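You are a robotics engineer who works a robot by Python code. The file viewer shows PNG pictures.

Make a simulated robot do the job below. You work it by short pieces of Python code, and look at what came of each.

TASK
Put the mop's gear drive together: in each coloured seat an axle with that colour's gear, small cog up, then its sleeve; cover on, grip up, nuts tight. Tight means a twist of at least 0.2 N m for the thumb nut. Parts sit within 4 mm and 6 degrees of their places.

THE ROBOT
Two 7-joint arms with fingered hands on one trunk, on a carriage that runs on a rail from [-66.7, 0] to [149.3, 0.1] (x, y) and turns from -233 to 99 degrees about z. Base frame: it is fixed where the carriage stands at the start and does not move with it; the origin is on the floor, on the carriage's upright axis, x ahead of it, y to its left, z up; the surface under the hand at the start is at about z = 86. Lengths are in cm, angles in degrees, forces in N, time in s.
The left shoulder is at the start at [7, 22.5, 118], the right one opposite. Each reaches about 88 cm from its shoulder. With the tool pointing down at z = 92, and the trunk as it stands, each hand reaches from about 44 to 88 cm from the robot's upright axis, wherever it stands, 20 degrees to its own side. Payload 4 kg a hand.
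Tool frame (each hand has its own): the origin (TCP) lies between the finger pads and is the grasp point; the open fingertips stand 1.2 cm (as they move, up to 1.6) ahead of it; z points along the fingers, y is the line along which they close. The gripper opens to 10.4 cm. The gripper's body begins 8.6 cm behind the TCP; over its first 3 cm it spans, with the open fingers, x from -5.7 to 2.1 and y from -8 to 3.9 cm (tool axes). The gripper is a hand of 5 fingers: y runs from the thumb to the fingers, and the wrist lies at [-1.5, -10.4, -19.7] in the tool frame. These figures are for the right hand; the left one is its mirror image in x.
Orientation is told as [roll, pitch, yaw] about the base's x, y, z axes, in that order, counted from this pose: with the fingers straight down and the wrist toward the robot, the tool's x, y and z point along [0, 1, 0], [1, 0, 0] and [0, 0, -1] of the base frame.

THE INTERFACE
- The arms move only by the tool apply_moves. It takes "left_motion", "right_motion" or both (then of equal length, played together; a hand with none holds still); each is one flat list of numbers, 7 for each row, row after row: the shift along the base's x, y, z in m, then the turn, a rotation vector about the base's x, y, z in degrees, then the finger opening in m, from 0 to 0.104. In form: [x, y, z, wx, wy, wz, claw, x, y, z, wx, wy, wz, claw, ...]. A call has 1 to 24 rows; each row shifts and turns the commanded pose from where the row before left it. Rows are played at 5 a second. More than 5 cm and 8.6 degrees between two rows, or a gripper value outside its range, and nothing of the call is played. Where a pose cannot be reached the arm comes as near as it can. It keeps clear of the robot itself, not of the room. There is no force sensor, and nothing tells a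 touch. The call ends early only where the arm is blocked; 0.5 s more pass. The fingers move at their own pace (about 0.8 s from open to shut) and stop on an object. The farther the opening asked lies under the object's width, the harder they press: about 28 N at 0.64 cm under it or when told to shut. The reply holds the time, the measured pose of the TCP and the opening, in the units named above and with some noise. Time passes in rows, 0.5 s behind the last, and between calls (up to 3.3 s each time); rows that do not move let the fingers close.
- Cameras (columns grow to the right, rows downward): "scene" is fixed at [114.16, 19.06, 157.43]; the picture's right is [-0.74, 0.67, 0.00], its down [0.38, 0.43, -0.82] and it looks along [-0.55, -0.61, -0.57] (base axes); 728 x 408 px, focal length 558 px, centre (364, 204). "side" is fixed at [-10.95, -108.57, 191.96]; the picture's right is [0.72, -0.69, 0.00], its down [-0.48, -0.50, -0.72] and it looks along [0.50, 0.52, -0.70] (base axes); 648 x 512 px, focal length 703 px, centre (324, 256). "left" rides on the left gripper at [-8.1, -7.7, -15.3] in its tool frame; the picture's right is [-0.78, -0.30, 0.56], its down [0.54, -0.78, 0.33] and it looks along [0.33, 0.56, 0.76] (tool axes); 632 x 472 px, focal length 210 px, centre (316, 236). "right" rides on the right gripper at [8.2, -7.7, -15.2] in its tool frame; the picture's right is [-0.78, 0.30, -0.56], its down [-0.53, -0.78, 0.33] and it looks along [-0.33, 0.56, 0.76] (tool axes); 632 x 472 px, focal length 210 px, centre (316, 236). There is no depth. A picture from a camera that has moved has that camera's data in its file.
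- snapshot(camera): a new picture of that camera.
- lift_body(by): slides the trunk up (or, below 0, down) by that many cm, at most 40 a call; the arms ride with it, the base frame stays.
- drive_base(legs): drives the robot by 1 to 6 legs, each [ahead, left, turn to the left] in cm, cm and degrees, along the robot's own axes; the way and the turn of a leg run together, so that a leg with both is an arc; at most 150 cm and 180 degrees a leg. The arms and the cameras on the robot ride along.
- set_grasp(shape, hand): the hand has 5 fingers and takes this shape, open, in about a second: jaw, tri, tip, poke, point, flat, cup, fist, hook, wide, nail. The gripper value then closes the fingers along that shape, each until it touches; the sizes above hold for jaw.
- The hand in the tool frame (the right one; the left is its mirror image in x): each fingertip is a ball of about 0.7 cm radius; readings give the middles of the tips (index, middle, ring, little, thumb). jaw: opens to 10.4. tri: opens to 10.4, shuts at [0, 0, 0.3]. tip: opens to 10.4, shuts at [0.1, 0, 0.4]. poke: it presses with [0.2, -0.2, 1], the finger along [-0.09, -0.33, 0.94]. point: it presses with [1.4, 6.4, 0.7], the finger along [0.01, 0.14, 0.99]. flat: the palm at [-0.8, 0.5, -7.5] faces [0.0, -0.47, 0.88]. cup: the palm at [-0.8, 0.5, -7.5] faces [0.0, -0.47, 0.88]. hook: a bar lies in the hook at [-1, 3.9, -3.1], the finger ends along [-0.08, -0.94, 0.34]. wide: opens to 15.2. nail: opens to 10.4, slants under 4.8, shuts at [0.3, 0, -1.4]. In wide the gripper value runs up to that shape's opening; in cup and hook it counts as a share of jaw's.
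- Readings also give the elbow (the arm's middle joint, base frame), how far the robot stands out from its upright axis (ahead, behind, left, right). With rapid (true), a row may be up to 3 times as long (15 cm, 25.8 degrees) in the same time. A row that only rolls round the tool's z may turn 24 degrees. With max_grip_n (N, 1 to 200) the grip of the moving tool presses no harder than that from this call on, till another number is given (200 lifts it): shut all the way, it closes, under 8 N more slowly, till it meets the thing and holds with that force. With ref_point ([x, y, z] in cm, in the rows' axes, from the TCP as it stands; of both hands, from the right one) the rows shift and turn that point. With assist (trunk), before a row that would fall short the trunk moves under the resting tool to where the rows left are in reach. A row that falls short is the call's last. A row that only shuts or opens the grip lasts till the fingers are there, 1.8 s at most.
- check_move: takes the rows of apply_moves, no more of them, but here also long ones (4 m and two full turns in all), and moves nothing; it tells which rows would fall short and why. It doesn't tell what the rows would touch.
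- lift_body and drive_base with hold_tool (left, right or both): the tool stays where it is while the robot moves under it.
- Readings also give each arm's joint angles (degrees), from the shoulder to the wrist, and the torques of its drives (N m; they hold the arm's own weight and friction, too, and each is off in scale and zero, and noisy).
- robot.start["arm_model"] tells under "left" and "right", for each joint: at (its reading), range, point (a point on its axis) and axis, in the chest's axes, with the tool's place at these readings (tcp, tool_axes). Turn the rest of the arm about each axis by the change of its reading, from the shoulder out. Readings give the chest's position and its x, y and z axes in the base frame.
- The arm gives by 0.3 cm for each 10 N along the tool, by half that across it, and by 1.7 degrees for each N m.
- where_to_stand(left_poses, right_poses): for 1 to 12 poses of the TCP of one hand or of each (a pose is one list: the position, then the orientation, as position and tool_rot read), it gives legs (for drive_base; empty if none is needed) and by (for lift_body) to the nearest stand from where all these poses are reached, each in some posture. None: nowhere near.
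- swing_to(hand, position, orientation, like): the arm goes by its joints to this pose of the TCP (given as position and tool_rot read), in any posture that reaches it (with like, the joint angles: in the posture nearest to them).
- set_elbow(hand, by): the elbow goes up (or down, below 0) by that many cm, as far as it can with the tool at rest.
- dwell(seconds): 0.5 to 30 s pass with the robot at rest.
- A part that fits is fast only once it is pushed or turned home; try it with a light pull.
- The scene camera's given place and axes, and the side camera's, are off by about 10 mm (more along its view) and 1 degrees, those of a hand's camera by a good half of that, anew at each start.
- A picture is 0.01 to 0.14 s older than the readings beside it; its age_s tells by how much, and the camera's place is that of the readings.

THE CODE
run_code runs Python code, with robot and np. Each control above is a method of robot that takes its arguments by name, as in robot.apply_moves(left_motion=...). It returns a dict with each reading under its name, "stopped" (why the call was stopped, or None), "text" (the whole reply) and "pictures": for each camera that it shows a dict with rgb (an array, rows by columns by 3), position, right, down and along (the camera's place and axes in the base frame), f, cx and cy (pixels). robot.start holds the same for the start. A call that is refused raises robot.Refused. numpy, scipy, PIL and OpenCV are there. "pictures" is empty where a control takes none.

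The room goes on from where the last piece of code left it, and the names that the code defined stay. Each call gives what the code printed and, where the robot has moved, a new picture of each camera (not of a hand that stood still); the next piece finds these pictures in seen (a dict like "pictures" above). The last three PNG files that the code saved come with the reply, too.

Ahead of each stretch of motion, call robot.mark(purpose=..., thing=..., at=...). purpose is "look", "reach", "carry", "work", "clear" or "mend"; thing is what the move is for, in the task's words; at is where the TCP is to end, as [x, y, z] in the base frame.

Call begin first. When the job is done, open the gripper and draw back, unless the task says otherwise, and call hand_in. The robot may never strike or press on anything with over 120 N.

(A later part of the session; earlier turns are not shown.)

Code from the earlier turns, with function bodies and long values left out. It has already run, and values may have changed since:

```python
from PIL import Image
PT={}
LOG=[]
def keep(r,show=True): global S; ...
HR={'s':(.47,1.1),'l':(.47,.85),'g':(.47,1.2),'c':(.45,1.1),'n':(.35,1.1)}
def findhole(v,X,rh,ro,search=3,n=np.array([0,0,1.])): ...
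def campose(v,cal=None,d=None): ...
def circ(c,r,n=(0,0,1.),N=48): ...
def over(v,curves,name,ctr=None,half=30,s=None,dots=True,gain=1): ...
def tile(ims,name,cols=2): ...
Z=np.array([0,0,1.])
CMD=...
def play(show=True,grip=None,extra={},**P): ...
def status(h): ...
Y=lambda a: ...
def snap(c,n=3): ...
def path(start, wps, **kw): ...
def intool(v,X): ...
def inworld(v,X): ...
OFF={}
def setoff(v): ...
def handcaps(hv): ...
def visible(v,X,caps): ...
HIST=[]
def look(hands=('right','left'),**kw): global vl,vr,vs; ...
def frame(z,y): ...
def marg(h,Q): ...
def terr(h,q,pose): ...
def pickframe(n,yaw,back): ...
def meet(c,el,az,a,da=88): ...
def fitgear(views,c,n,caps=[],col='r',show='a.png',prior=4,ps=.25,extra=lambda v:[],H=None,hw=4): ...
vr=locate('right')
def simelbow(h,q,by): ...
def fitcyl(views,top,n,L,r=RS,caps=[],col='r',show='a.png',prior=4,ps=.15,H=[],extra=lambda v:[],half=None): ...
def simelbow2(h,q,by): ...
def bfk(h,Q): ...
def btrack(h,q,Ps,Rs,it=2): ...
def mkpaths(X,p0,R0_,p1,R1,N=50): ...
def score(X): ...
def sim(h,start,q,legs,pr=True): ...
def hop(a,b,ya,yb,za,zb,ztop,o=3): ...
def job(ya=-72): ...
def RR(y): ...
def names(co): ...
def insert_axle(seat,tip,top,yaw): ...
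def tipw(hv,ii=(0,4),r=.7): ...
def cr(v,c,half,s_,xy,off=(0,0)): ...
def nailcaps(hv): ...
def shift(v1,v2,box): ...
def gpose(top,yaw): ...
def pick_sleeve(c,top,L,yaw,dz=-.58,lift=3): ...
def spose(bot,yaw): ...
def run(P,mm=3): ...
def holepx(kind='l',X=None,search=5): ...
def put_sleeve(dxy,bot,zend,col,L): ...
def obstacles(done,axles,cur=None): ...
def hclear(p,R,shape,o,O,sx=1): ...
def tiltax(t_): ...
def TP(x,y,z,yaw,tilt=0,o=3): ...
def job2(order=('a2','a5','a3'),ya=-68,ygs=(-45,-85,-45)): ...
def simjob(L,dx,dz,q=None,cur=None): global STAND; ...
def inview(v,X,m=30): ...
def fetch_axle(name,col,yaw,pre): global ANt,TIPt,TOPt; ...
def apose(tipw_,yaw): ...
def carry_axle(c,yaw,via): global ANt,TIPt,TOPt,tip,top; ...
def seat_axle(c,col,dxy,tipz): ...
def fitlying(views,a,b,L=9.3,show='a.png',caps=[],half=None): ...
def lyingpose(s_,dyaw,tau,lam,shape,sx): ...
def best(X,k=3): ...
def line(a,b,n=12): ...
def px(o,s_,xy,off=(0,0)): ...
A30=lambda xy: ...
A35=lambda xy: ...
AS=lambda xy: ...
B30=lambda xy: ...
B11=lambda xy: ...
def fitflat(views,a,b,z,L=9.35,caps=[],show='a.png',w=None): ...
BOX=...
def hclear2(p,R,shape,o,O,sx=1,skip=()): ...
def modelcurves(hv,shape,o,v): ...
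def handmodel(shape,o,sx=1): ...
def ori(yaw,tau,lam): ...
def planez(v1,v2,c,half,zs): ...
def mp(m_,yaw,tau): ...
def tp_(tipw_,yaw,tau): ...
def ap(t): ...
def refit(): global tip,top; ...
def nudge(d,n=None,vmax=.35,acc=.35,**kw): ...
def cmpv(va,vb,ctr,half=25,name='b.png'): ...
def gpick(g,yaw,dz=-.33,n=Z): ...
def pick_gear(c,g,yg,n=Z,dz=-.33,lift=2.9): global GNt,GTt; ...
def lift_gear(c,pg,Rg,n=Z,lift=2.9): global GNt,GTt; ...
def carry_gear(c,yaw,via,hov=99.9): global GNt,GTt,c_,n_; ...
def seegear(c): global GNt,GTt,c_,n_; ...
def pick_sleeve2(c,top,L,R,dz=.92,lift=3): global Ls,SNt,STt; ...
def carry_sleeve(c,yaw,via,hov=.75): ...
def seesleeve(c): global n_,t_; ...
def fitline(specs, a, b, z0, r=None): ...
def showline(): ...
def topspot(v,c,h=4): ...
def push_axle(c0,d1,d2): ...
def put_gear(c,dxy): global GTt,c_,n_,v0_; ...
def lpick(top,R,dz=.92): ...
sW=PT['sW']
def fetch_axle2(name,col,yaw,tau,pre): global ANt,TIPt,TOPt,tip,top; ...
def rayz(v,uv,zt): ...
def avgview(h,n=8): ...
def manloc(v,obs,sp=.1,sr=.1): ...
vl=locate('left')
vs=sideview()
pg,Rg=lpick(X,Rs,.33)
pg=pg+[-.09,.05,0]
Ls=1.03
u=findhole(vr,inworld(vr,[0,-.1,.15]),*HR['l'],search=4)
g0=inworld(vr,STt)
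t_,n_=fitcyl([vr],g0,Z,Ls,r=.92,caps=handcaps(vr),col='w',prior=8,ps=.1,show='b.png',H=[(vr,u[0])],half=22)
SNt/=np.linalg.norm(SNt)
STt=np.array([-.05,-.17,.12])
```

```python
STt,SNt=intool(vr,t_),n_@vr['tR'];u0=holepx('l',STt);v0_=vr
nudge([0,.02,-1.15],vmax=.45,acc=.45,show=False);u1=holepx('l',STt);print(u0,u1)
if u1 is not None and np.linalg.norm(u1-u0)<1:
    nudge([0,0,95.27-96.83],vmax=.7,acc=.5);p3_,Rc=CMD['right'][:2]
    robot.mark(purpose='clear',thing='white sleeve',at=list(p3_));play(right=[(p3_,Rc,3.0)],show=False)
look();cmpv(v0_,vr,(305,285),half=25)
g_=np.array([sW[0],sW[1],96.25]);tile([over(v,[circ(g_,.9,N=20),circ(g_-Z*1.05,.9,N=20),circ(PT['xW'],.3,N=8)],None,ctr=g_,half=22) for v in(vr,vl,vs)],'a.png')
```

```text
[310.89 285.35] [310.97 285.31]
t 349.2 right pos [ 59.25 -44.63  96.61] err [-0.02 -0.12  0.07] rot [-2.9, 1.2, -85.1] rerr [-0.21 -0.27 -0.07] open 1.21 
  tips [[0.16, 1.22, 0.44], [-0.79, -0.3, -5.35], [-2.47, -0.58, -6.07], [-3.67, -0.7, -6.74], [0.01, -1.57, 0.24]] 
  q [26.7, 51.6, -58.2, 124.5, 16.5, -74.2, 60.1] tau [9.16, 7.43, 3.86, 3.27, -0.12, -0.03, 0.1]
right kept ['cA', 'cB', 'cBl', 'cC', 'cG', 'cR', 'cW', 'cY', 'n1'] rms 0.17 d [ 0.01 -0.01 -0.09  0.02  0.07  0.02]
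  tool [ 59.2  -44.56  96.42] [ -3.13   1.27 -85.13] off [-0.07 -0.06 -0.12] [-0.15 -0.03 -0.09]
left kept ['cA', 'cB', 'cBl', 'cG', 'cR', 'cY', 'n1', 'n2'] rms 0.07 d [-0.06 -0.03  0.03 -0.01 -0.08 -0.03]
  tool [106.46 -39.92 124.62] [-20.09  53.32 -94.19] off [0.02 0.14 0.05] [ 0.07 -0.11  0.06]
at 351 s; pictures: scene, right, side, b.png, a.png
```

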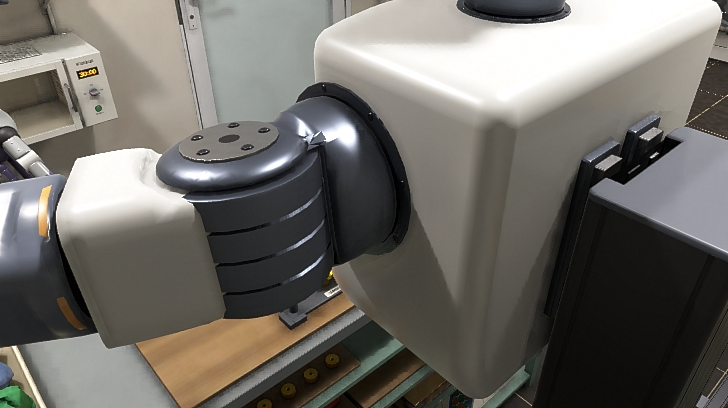

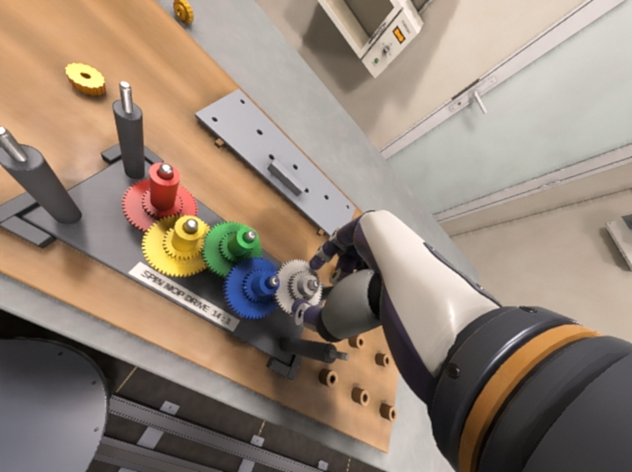

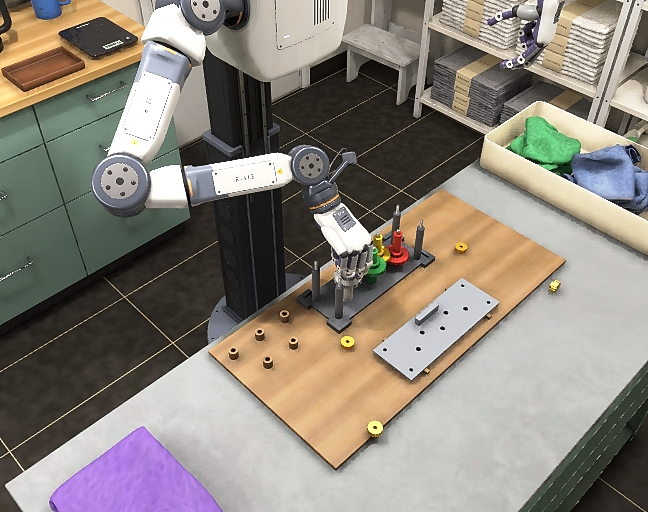

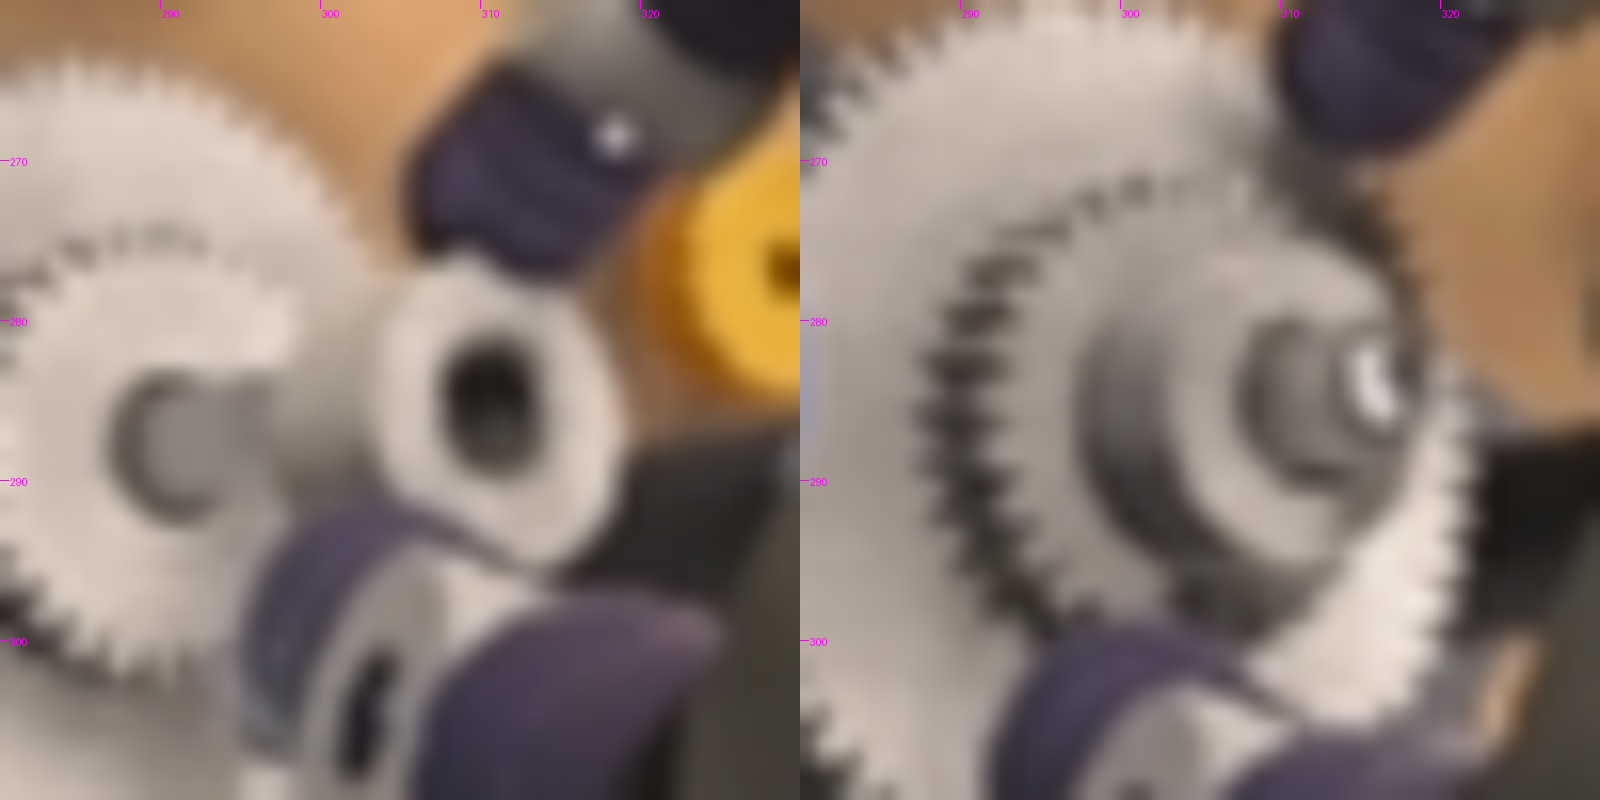

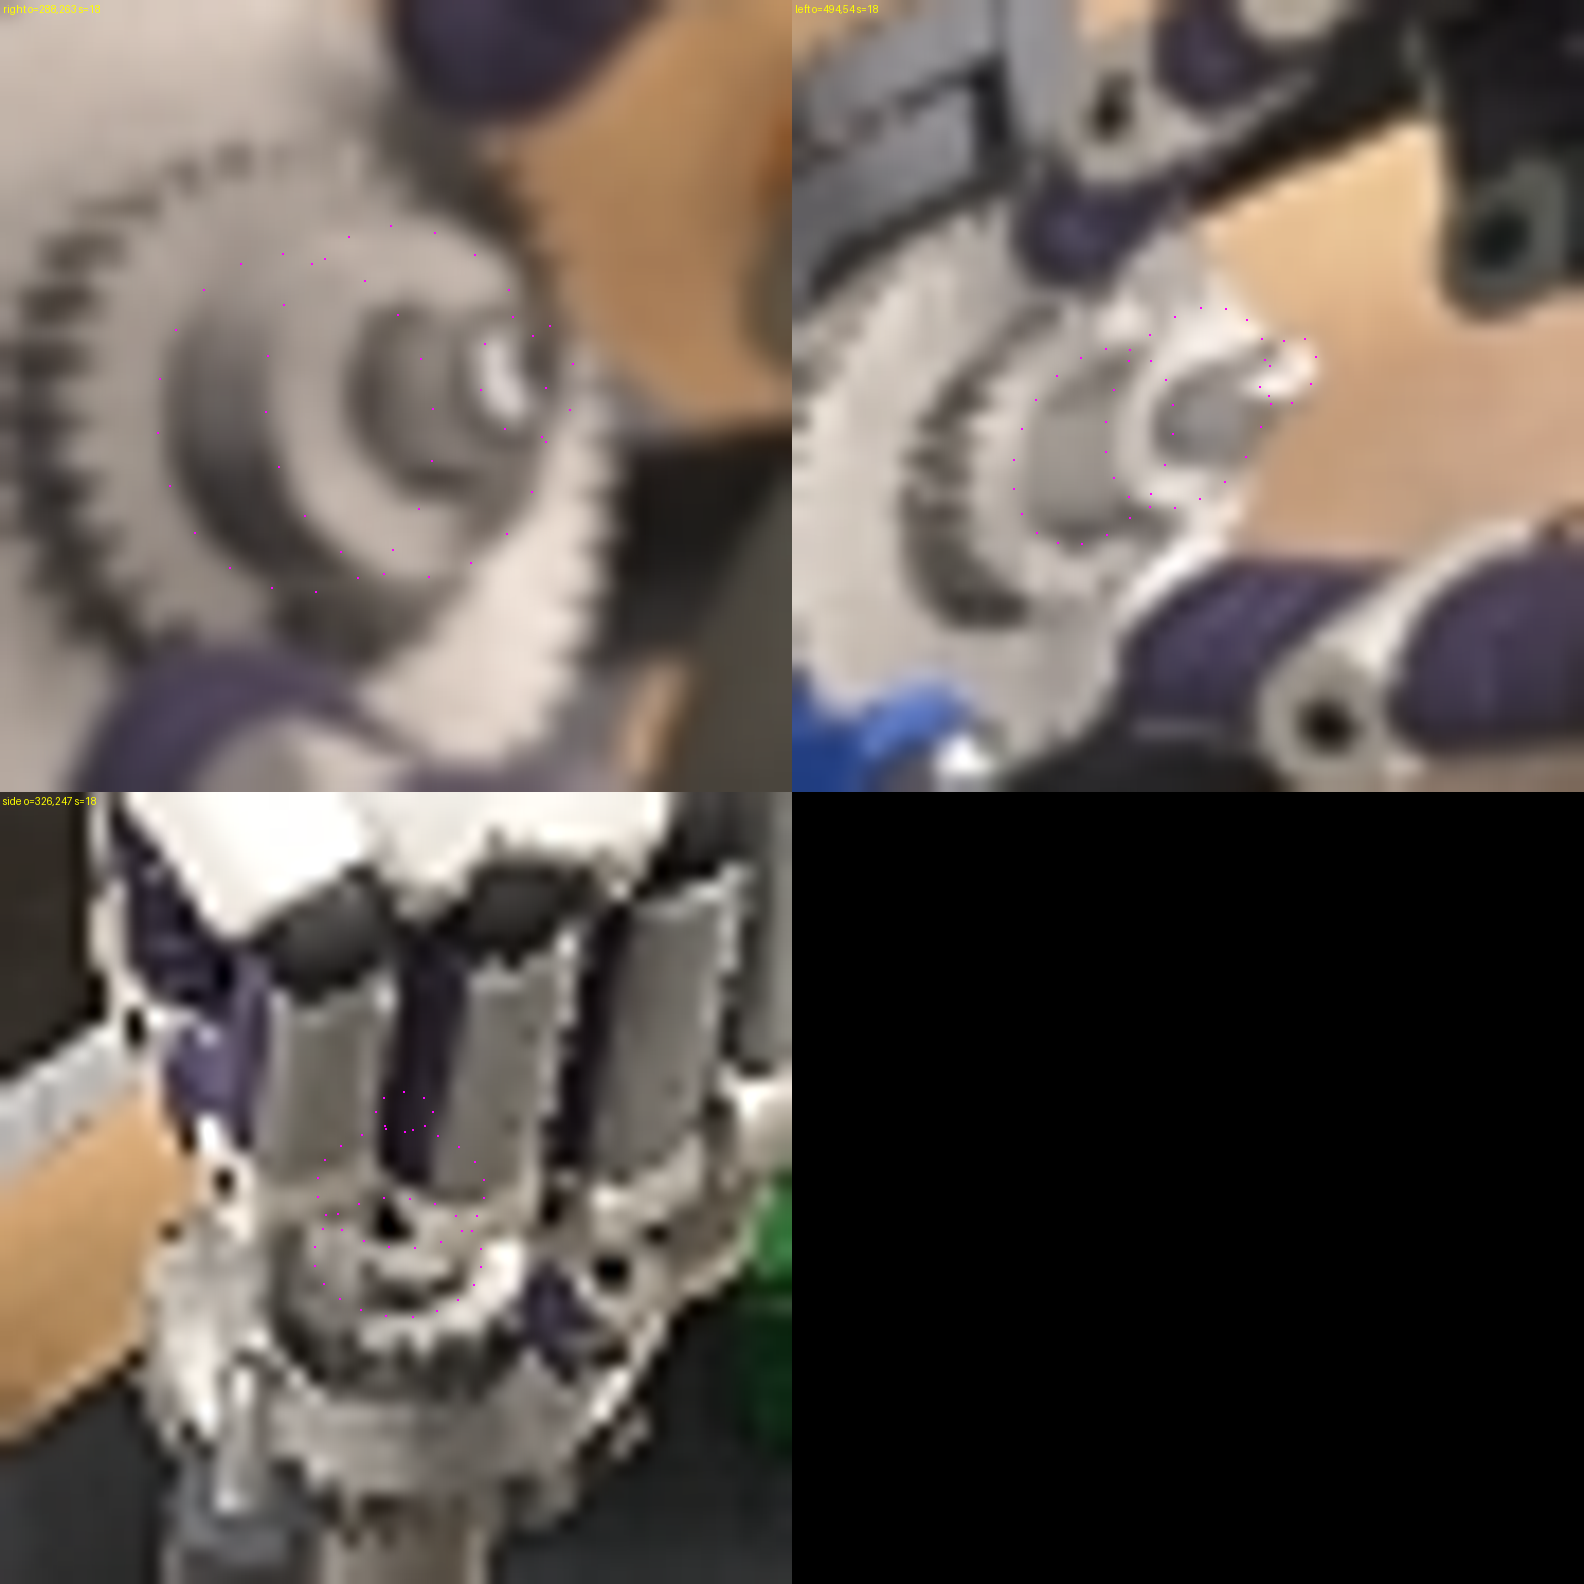

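```python
seen_=set()
for l in LOG:
    for h in('right','left'):
        if l.get(h+'_shape') in('tri','jaw'):
            k=(h,l[h+'_shape'],round(l[h+'_opening'],1))
            if k not in seen_: seen_.add(k);print(l['time_s'],k,l[h+'_fingertips'])
bar0=np.array([66.3,-58.5,89.3])
c_=[(np.linalg.norm(campose(h['vr'])[1]-bar0),i) for i,h in enumerate(HIST) if inview(h['vr'],bar0,40) and visible(h['vr'],bar0[None],handcaps(dict(h['vr'],cam='right')))[0]];c_.sort();print([(round(d),i,campose(HIST[i]['vr'])[1].round().tolist()) for d,i in c_[:12]],len(HIST))
def boxpts(x0,x1,y0,y1,z0,z1,N=7):
    L=[];C=[(x0,y0),(x1,y0),(x1,y1),(x0,y1)]
    for k in range(4):
        a,b=C[k],C[(k+1)%4];L+=[np.linspace([*a,z1],[*b,z1],N if k%2==0 else 3),np.linspace([*a,z0],[*b,z0],N if k%2==0 else 3),np.linspace([*a,z0],[*a,z1],3)]
    return L
Vb=[HIST[i]['vr'] for _,i in c_[:3]]+[vl,vs,vr]
tile([over(v,boxpts(63.5,69.1,-59,-58,88.44,90.05),None,ctr=bar0,half=h_,s=int(660/(2*h_))) for v,h_ in zip(Vb,(66,66,66,33,30,30))],'a.png',cols=3)
```

```text
2.1 ('right', 'jaw', 10.4) [[0.61, 5.8, 0.22], [-1.14, 5.94, 0.44], [-2.8, 5.82, 0.0], [-4.31, 5.67, -1.91], [0.0, -5.98, 0.22]]
2.1 ('left', 'jaw', 10.3) [[-0.59, 5.77, 0.33], [1.16, 5.85, 0.43], [2.85, 5.99, 0.0], [4.28, 5.68, -1.93], [0.07, -5.91, 0.18]]
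10.9 ('right', 'tri', 10.2) [[0.88, 5.84, 0.26], [-0.91, 5.93, 0.41], [-2.44, -0.69, -5.3], [-3.67, -0.94, -5.65], [0.0, -5.98, 0.22]]
13.9 ('right', 'tri', 2.5) [[0.89, 2.03, 0.41], [-0.87, 2.06, 0.37], [-2.51, -0.67, -5.51], [-3.56, -0.73, -6.2], [0.0, -2.06, 0.3]]
15.4 ('right', 'tri', 1.8) [[0.81, 1.2, 0.36], [-0.93, 1.21, 0.16], [-2.46, -0.72, -5.9], [-3.64, -0.77, -6.48], [0.08, -0.62, 0.03]]
17.0 ('right', 'tri', 0.1) [[0.71, 0.25, 0.27], [-0.93, 0.63, 0.28], [-2.53, -0.77, -6.03], [-3.57, -0.63, -6.61], [0.11, -0.48, 0.18]]
18.1 ('right', 'tri', 0.0) [[0.83, 0.15, 0.34], [-0.85, 0.47, 0.32], [-2.46, -0.41, -6.54], [-3.69, -0.62, -7.01], [0.14, -0.34, 0.17]]
20.9 ('right', 'tri', 3.0) [[0.9, 2.18, 0.42], [-0.9, 2.17, 0.38], [-2.48, -0.66, -5.46], [-3.59, -0.89, -6.17], [0.01, -2.2, 0.36]]
38.6 ('right', 'tri', 10.1) [[0.79, 5.7, 0.32], [-0.92, 5.46, 0.37], [-2.54, -0.65, -5.58], [-3.73, -0.78, -6.18], [0.0, -5.89, 0.21]]
40.2 ('right', 'tri', 4.5) [[0.93, 2.89, 0.45], [-0.91, 2.94, 0.41], [-2.5, -0.77, -5.59], [-3.6, -0.71, -6.21], [0.01, -2.95, 0.29]]
41.5 ('right', 'tri', 4.0) [[0.9, 2.72, 0.36], [-0.85, 2.7, 0.28], [-2.5, -0.77, -5.59], [-3.62, -0.81, -6.13], [-0.01, -2.68, 0.32]]
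42.5 ('right', 'tri', 3.3) [[0.95, 2.53, 0.26], [-0.75, 1.79, 0.28], [-2.5, -0.77, -5.59], [-3.62, -0.81, -6.13], [0.05, -2.48, 0.28]]
45.0 ('right', 'tri', 2.4) [[0.86, 1.84, 0.26], [-0.93, 1.45, 0.39], [-2.46, -0.32, -6.59], [-3.71, -0.53, -7.18], [-0.01, -1.85, 0.3]]
59.4 ('left', 'tri', 10.2) [[-0.78, 5.79, 0.27], [0.87, 5.91, 0.46], [2.57, -0.75, -5.29], [3.59, -0.87, -5.61], [0.03, -6.05, 0.18]]
63.2 ('right', 'tri', 7.4) [[0.81, 4.46, 0.37], [-0.93, 4.46, 0.38], [-2.56, -0.66, -5.61], [-3.58, -0.78, -6.21], [0.06, -4.57, 0.32]]
63.2 ('left', 'tri', 7.3) [[-0.89, 4.38, 0.42], [0.87, 4.31, 0.39], [2.55, -0.7, -5.45], [3.74, -0.78, -6.09], [0.01, -4.49, 0.35]]
64.4 ('left', 'tri', 6.5) [[-0.84, 3.99, 0.41], [0.94, 4.0, 0.38], [2.46, -0.68, -5.6], [3.74, -0.73, -6.19], [-0.08, -4.05, 0.3]]
65.9 ('left', 'tri', 4.6) [[-0.91, 2.99, 0.36], [0.96, 2.99, 0.4], [2.46, -0.7, -6.1], [3.55, -0.78, -6.51], [0.0, -3.21, 0.22]]
67.1 ('left', 'tri', 4.5) [[-0.91, 2.99, 0.36], [0.96, 2.99, 0.4], [2.48, -0.48, -6.47], [3.69, -0.62, -7.03], [0.0, -3.21, 0.22]]
74.2 ('right', 'tri', 7.0) [[0.76, 4.07, 0.42], [-0.89, 4.26, 0.39], [-2.48, -0.68, -5.52], [-3.58, -0.78, -6.21], [-0.02, -4.29, 0.3]]
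75.7 ('right', 'tri', 4.8) [[0.94, 2.98, 0.4], [-0.95, 3.15, 0.37], [-2.43, -0.71, -5.81], [-3.55, -0.81, -6.36], [0.05, -3.19, 0.33]]
78.1 ('right', 'tri', 4.7) [[0.94, 2.98, 0.4], [-0.94, 3.13, 0.35], [-2.57, -0.5, -6.51], [-3.64, -0.56, -7.16], [0.09, -3.27, 0.35]]
81.5 ('right', 'tri', 4.6) [[0.9, 2.92, 0.4], [-0.94, 3.13, 0.35], [-2.43, -0.46, -6.51], [-3.64, -0.56, -7.16], [0.12, -3.27, 0.26]]
86.7 ('right', 'tri', 6.5) [[0.89, 3.88, 0.42], [-0.89, 3.91, 0.42], [-2.54, -0.74, -5.69], [-3.58, -0.79, -6.2], [-0.04, -4.04, 0.36]]
[(23, 44, [65.0, -44.0, 107.0]), (23, 43, [65.0, -43.0, 107.0]), (23, 41, [65.0, -42.0, 105.0]), (24, 45, [65.0, -43.0, 107.0]), (24, 42, [65.0, -44.0, 109.0]), (26, 47, [52.0, -47.0, 107.0]), (26, 40, [64.0, -40.0, 108.0]), (30, 61, [71.0, -37.0, 110.0]), (31, 88, [71.0, -36.0, 110.0]), (32, 77, [68.0, -35.0, 111.0]), (32, 97, [68.0, -37.0, 113.0]), (32, 28, [75.0, -35.0, 109.0])] 98
at 351 s; pictures: a.png
```

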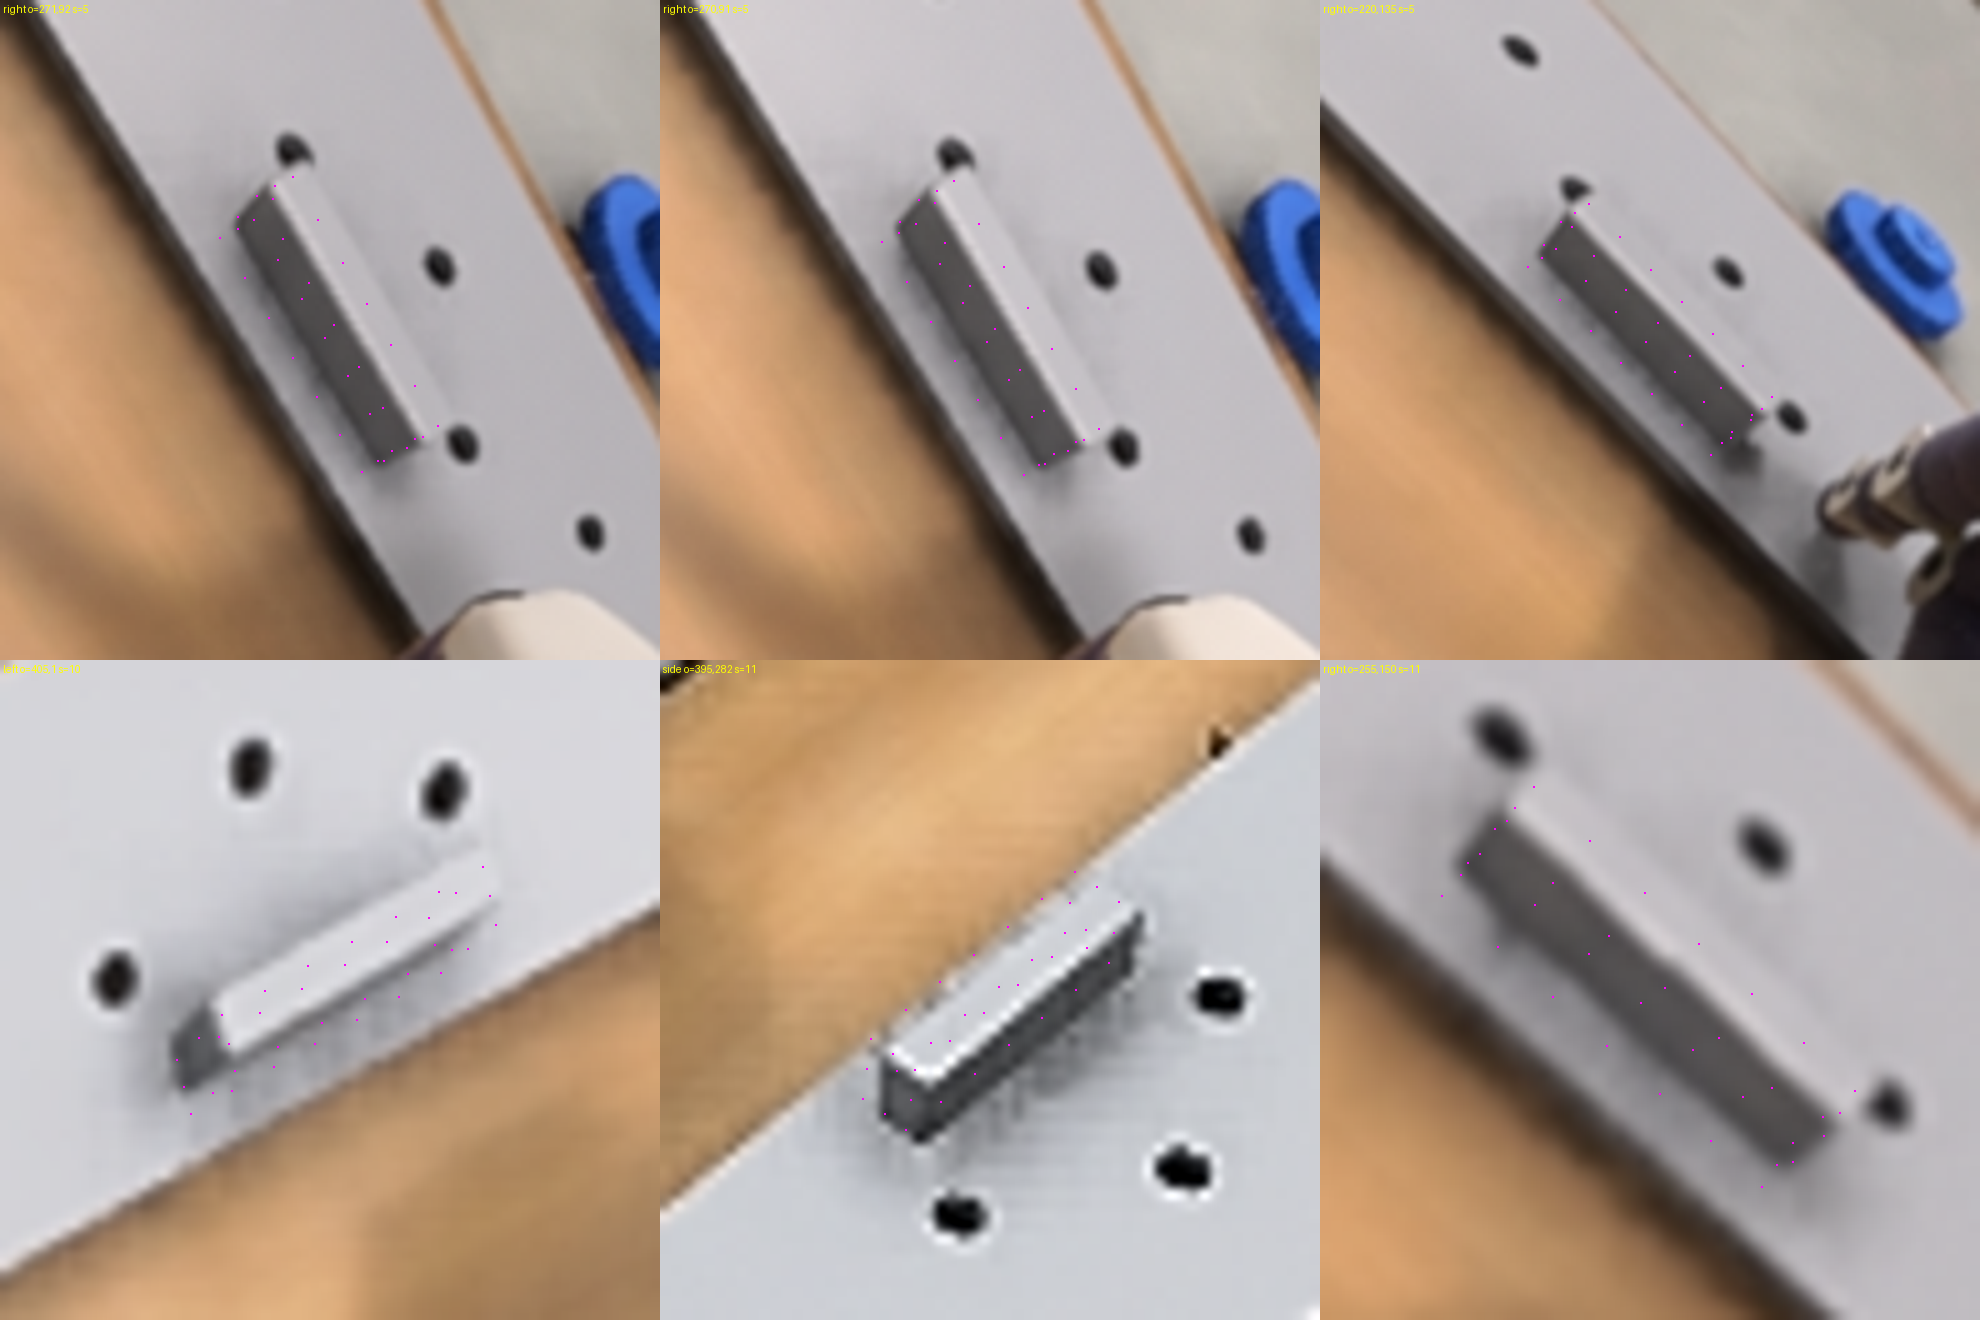

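```python
import inspect
print(OFF, PT.keys())
a=snap('side');b=snap('left');c=snap('right');d=snap('scene')
tile([Image.fromarray(x['rgb']) for x in (a,b,c,d)],'all.png')
print(len(Vb),[ (v['cam']) for v in Vb])
```

```text
{'right': (array([-0.07, -0.03, -0.06]), array([[1., 0., 0.],
       [0., 1., 0.],
       [0., 0., 1.]]))} dict_keys(['a1', 'a2', 'a3', 'a4', 'a5', 'bFL', 'bFR', 'bNL', 'bNR', 'cA', 'cB', 'cBl', 'cC', 'cD', 'cG', 'cR', 'cW', 'cY', 'gB', 'gG', 'gR', 'gW', 'gY', 'k1', 'k2', 'k3', 'k4', 'lB', 'lG', 'lR', 'lW', 'lY', 'n1', 'n2', 'n3', 'pFL', 'pFR', 'pNL', 'pNR', 'sB', 'sG', 'sR', 'sW', 'sY', 'bar', 'gR0', 'xG', 'xB', 'xW'])
6 ['right', 'right', 'right', 'left', 'side', 'right']
at 351 s; pictures: all.png
```

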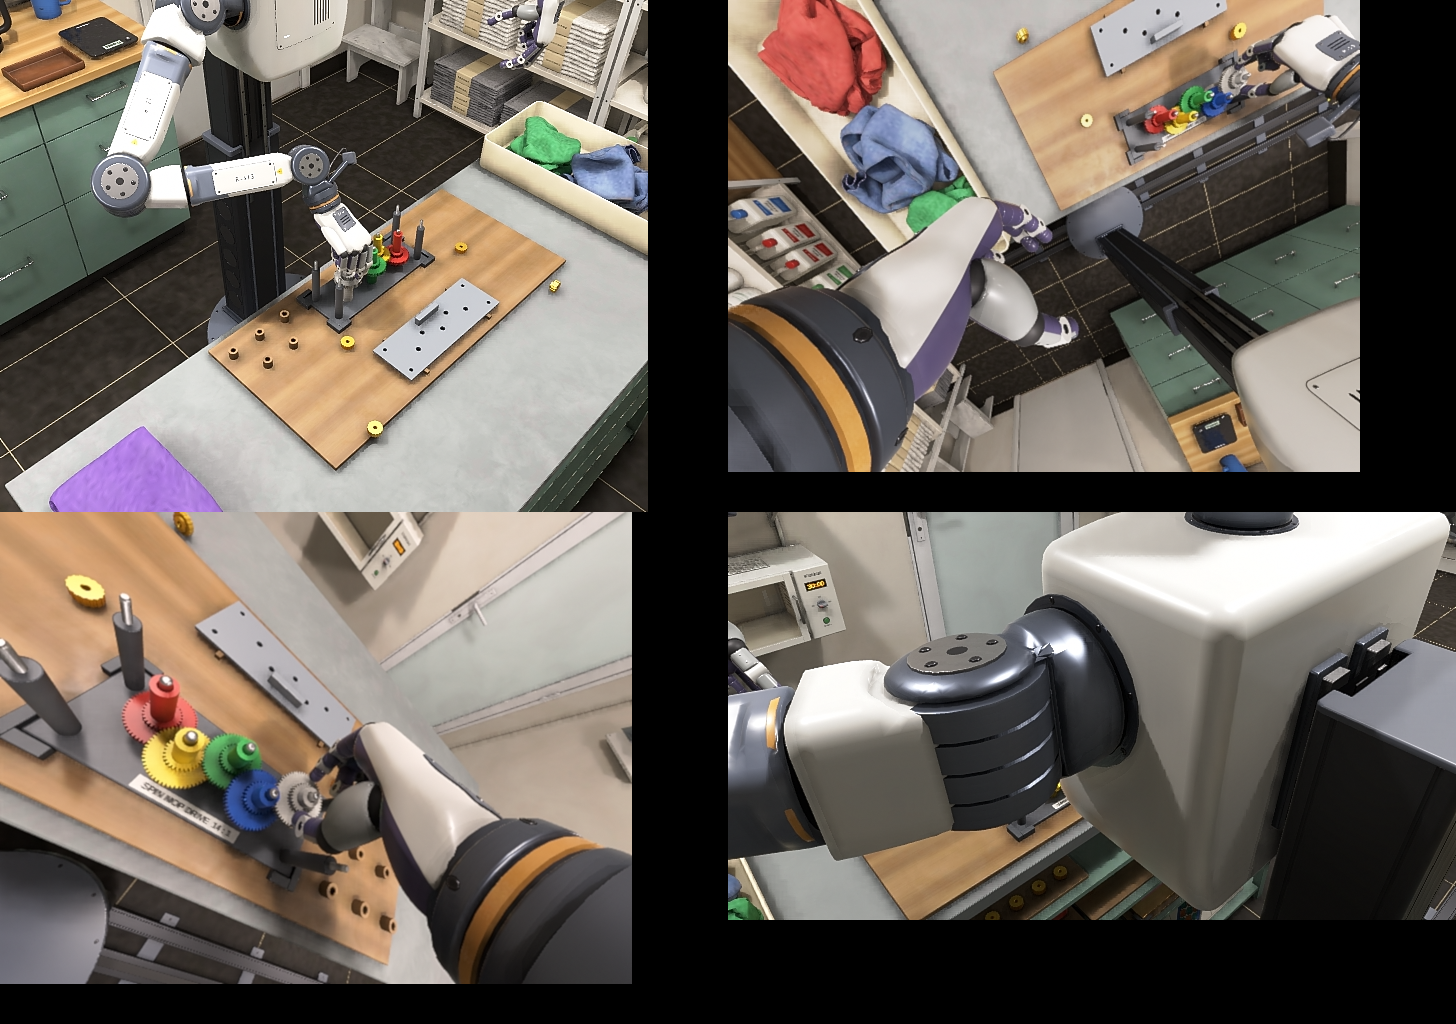

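```python
B=boxpts(63.3,69.3,-59.4,-58.4,88.44,89.95)
tile([over(v,B,None,half=(26,20),s=10,gain=1.3) for v in Vb],'o.png',cols=3)
tile([over(v,[np.array([[66.3,-58.9,80]])],None,ctr=np.array([66.3,-58.9,89.2]),half=(26,20),s=10,gain=1.3) for v in Vb],'o2.png',cols=3)
```

```text
at 351 s; pictures: o.png, o2.png
```

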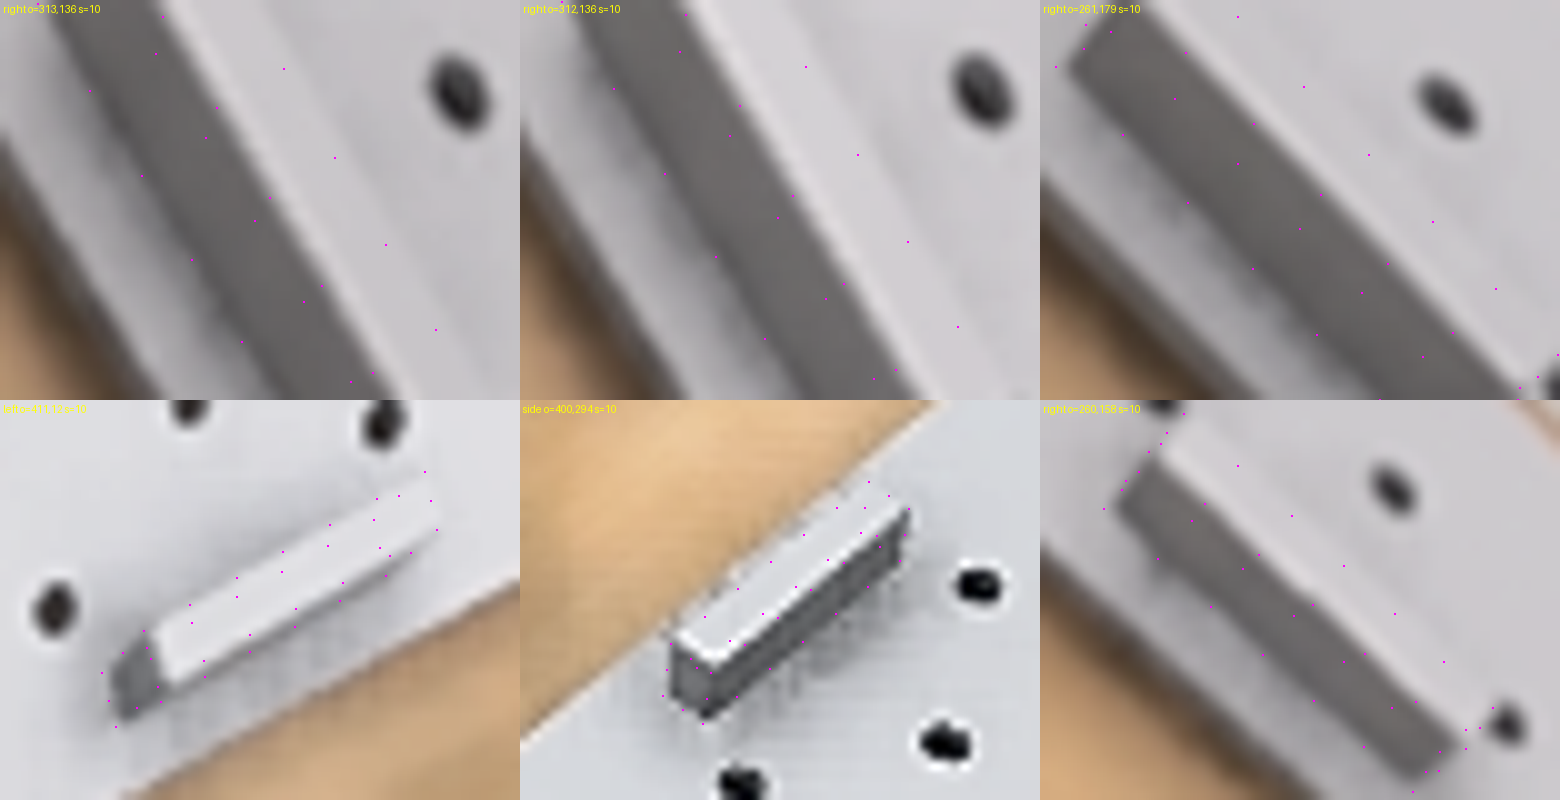

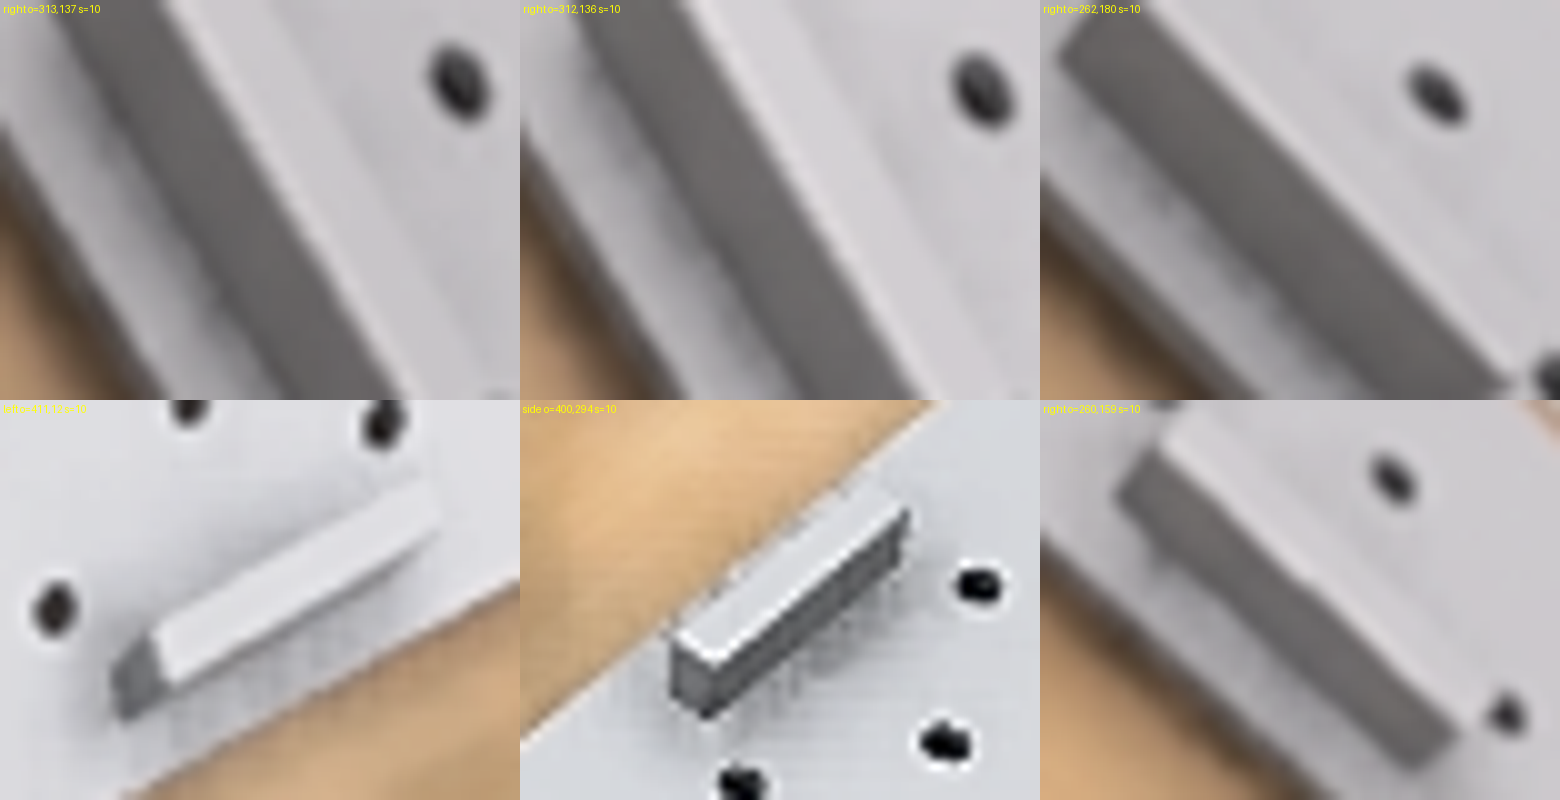

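```python
BOX['bar']=(63.3,69.3,-59.4,-58.4,89.95);PT['bar']=np.array([66.3,-58.9,89.95])
O=obstacles('RYGBW',[])
pc,Rc,oc=CMD['right']
P=path(CMD['right'],[(pc+[0,0,4.5],Rc,None),(np.array([64.5,-53.5,101.]),Y(-89),None),(np.array([66.4,-58.85,96.]),Y(-90),None)],vmax=3,wmax=6,acc=1.0,rnd=2)
print([hclear2(p,R,'tip',o,O)[0] for p,R,o in P]);print(np.array([p for p,_,_ in P]))
print(hclear2(P[-1][0],P[-1][1],'tri',10.4,O))
robot.mark(purpose='reach',thing='cover',at=[66.3,-58.9,89.7])
if min(hclear2(p,R,'tip',o,O)[0] for p,R,o in P)>0.2 and run(P):
    keep(robot.set_grasp(shape='tri',hand='right'),False);CMD['right'][2]=10.4;status('right');look()
```

```text
[0.73, 1.4, 2.54, 2.83, 4.08, 5.53, 6.54, 7.3, 6.3, 5.48, 5.23]
[[ 59.27 -44.51  97.17]
 [ 59.27 -44.51  98.71]
 [ 59.55 -44.98 100.59]
 [ 60.68 -46.94 101.03]
 [ 62.04 -49.28 101.02]
 [ 63.4  -51.62 101.01]
 [ 64.56 -53.83 100.47]
 [ 65.31 -55.79  98.86]
 [ 65.9  -57.45  97.31]
 [ 66.26 -58.47  96.36]
 [ 66.4  -58.85  96.  ]]
(5.69, 'wG', [0.0, -6.0, 0.3])
11 [ 40.  30. -58.  96.  19. -72.  56.] marg 15.9 j2 52 clear 9.1 every row is in reach
t 353.3 right pos [ 66.4  -58.84  95.85] err [ 0.    0.01 -0.15] rot [0.0, -0.2, -90.2] rerr [-0.2  0.  -0.2] open 3.18 
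  tips [[-0.05, 2.3, 0.39], [-0.94, -0.42, -4.69], [-2.43, -0.73, -5.47], [-3.59, -0.86, -6.21], [0.01, -2.32, 0.29]] 
  q [40.4, 29.9, -58.7, 95.4, 18.7, -72.0, 56.0] tau [16.16, 1.25, 5.37, 3.6, -0.26, 0.37, 0.07]
t 354.2 right pos [ 66.43 -58.85  95.84] err [ 0.03  0.   -0.16] rot [0.0, -0.2, -90.2] rerr [-0.2  0.  -0.2] open 9.69 
  tips [[0.84, 5.83, 0.24], [-0.89, 5.32, 0.51], [-2.43, -0.73, -5.47], [-3.59, -0.86, -6.21], [0.01, -5.88, 0.18]] 
  q [40.4, 29.8, -58.7, 95.4, 18.7, -72.0, 56.0] tau [16.73, 2.74, 5.5, 4.44, -0.26, 0.36, 0.05]
right kept ['cA', 'cB', 'cBl', 'cG', 'cR', 'cY', 'n2'] rms 0.14 d [ 0.03  0.01 -0.26  0.   -0.01  0.05]
  tool [ 66.33 -58.86  95.79] [ -0.07  -0.18 -90.1 ] off [-0.07 -0.01 -0.21] [-0.18  0.07 -0.1 ]
left kept ['cA', 'cB', 'cBl', 'cG', 'cR', 'cY', 'n1'] rms 0.11 d [-0.07 -0.03  0.03 -0.   -0.09 -0.02]
  tool [106.47 -39.92 124.61] [-20.08  53.31 -94.19] off [0.03 0.14 0.04] [ 0.05 -0.11  0.05]
at 354 s; pictures: scene, right, side
```

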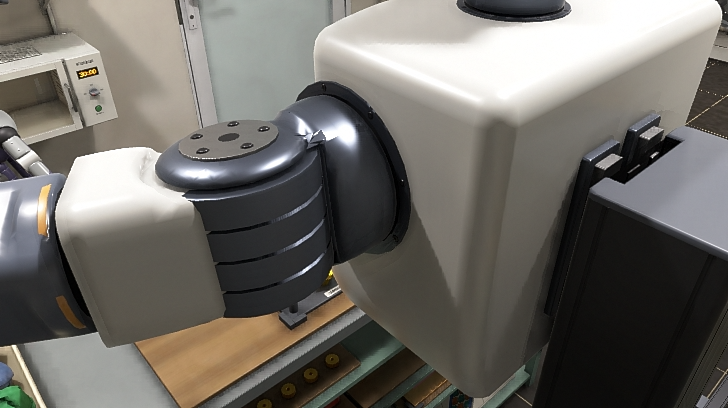

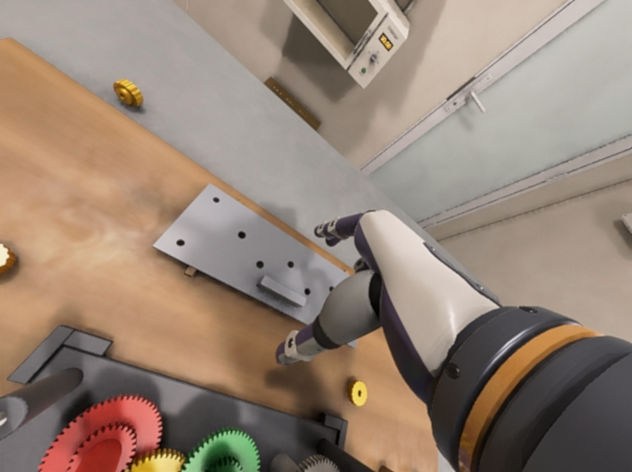

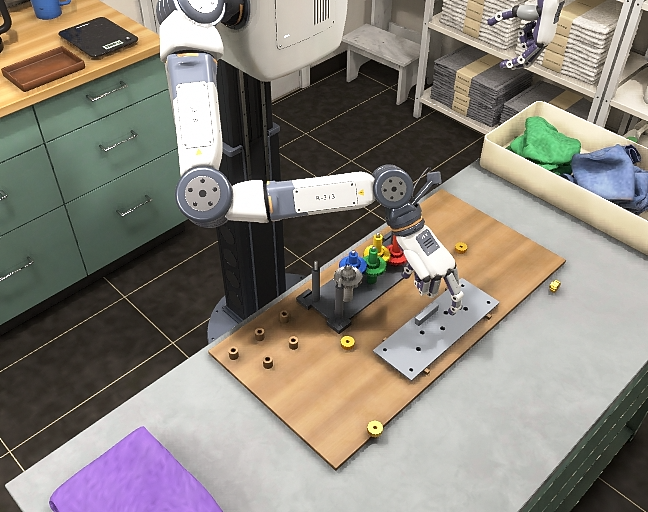

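```python
setoff(vr);Vn4=[vr,vl,vs]
tgt=np.array([66.3,-58.9,89.68])-OFF['right'][0]
P=path(CMD['right'],[(tgt+[0,0,2.0],Y(-90),2.6),(tgt,Y(-90),None)],vmax=1.5,wmax=6,acc=.5,rnd=1)
print(np.array([[*p,o] for p,_,o in P]))
run(P);look()
tile([over(v,boxpts(63.3,69.3,-59.4,-58.4,88.44,89.95),None,half=(50,40),s=6,gain=1.3) for v in (vr,vl,vs)],'o.png',cols=3)
```

```text
[[ 66.4  -58.85  95.67   2.6 ]
 [ 66.39 -58.86  94.86   2.6 ]
 [ 66.38 -58.87  93.58   2.6 ]
 [ 66.38 -58.88  92.16   2.6 ]
 [ 66.37 -58.89  90.93   2.6 ]
 [ 66.37 -58.89  90.17   2.6 ]
 [ 66.37 -58.89  89.89   2.6 ]]
7 [ 37.  28. -61.  88.  15. -64.  57.] marg 43.4 j2 30 clear 6.7 every row is in reach
t 356.3 right pos [ 66.23 -58.96  89.82] err [-0.14 -0.07 -0.07] rot [0.0, -0.2, -90.2] rerr [-0.2  0.  -0.2] open 2.53 
  tips [[0.93, 2.02, 0.31], [-0.94, 2.02, 0.35], [-2.43, -0.73, -5.47], [-3.64, -0.81, -6.09], [0.03, -2.11, 0.26]] 
  q [36.5, 27.5, -59.9, 87.5, 14.2, -63.8, 56.7] tau [15.51, 1.95, 4.74, 4.85, -0.26, 0.31, 0.09]
right kept ['cA', 'cB', 'cR', 'cY', 'n2'] rms 0.08 d [-0.05  0.09 -0.08 -0.05 -0.03  0.02]
  tool [ 66.26 -58.94  89.71] [ -0.1   -0.15 -90.12] off [-0.12 -0.05 -0.18] [-0.15  0.1  -0.12]
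left kept ['cA', 'cB', 'cBl', 'cR', 'cY', 'n1'] rms 0.27 d [-0.11 -0.    0.    0.   -0.03 -0.01]
  tool [106.51 -39.93 124.64] [-20.17  53.33 -94.26] off [0.06 0.13 0.07] [ 0.08 -0.06  0.06]
at 356 s; pictures: scene, right, side, o.png
```

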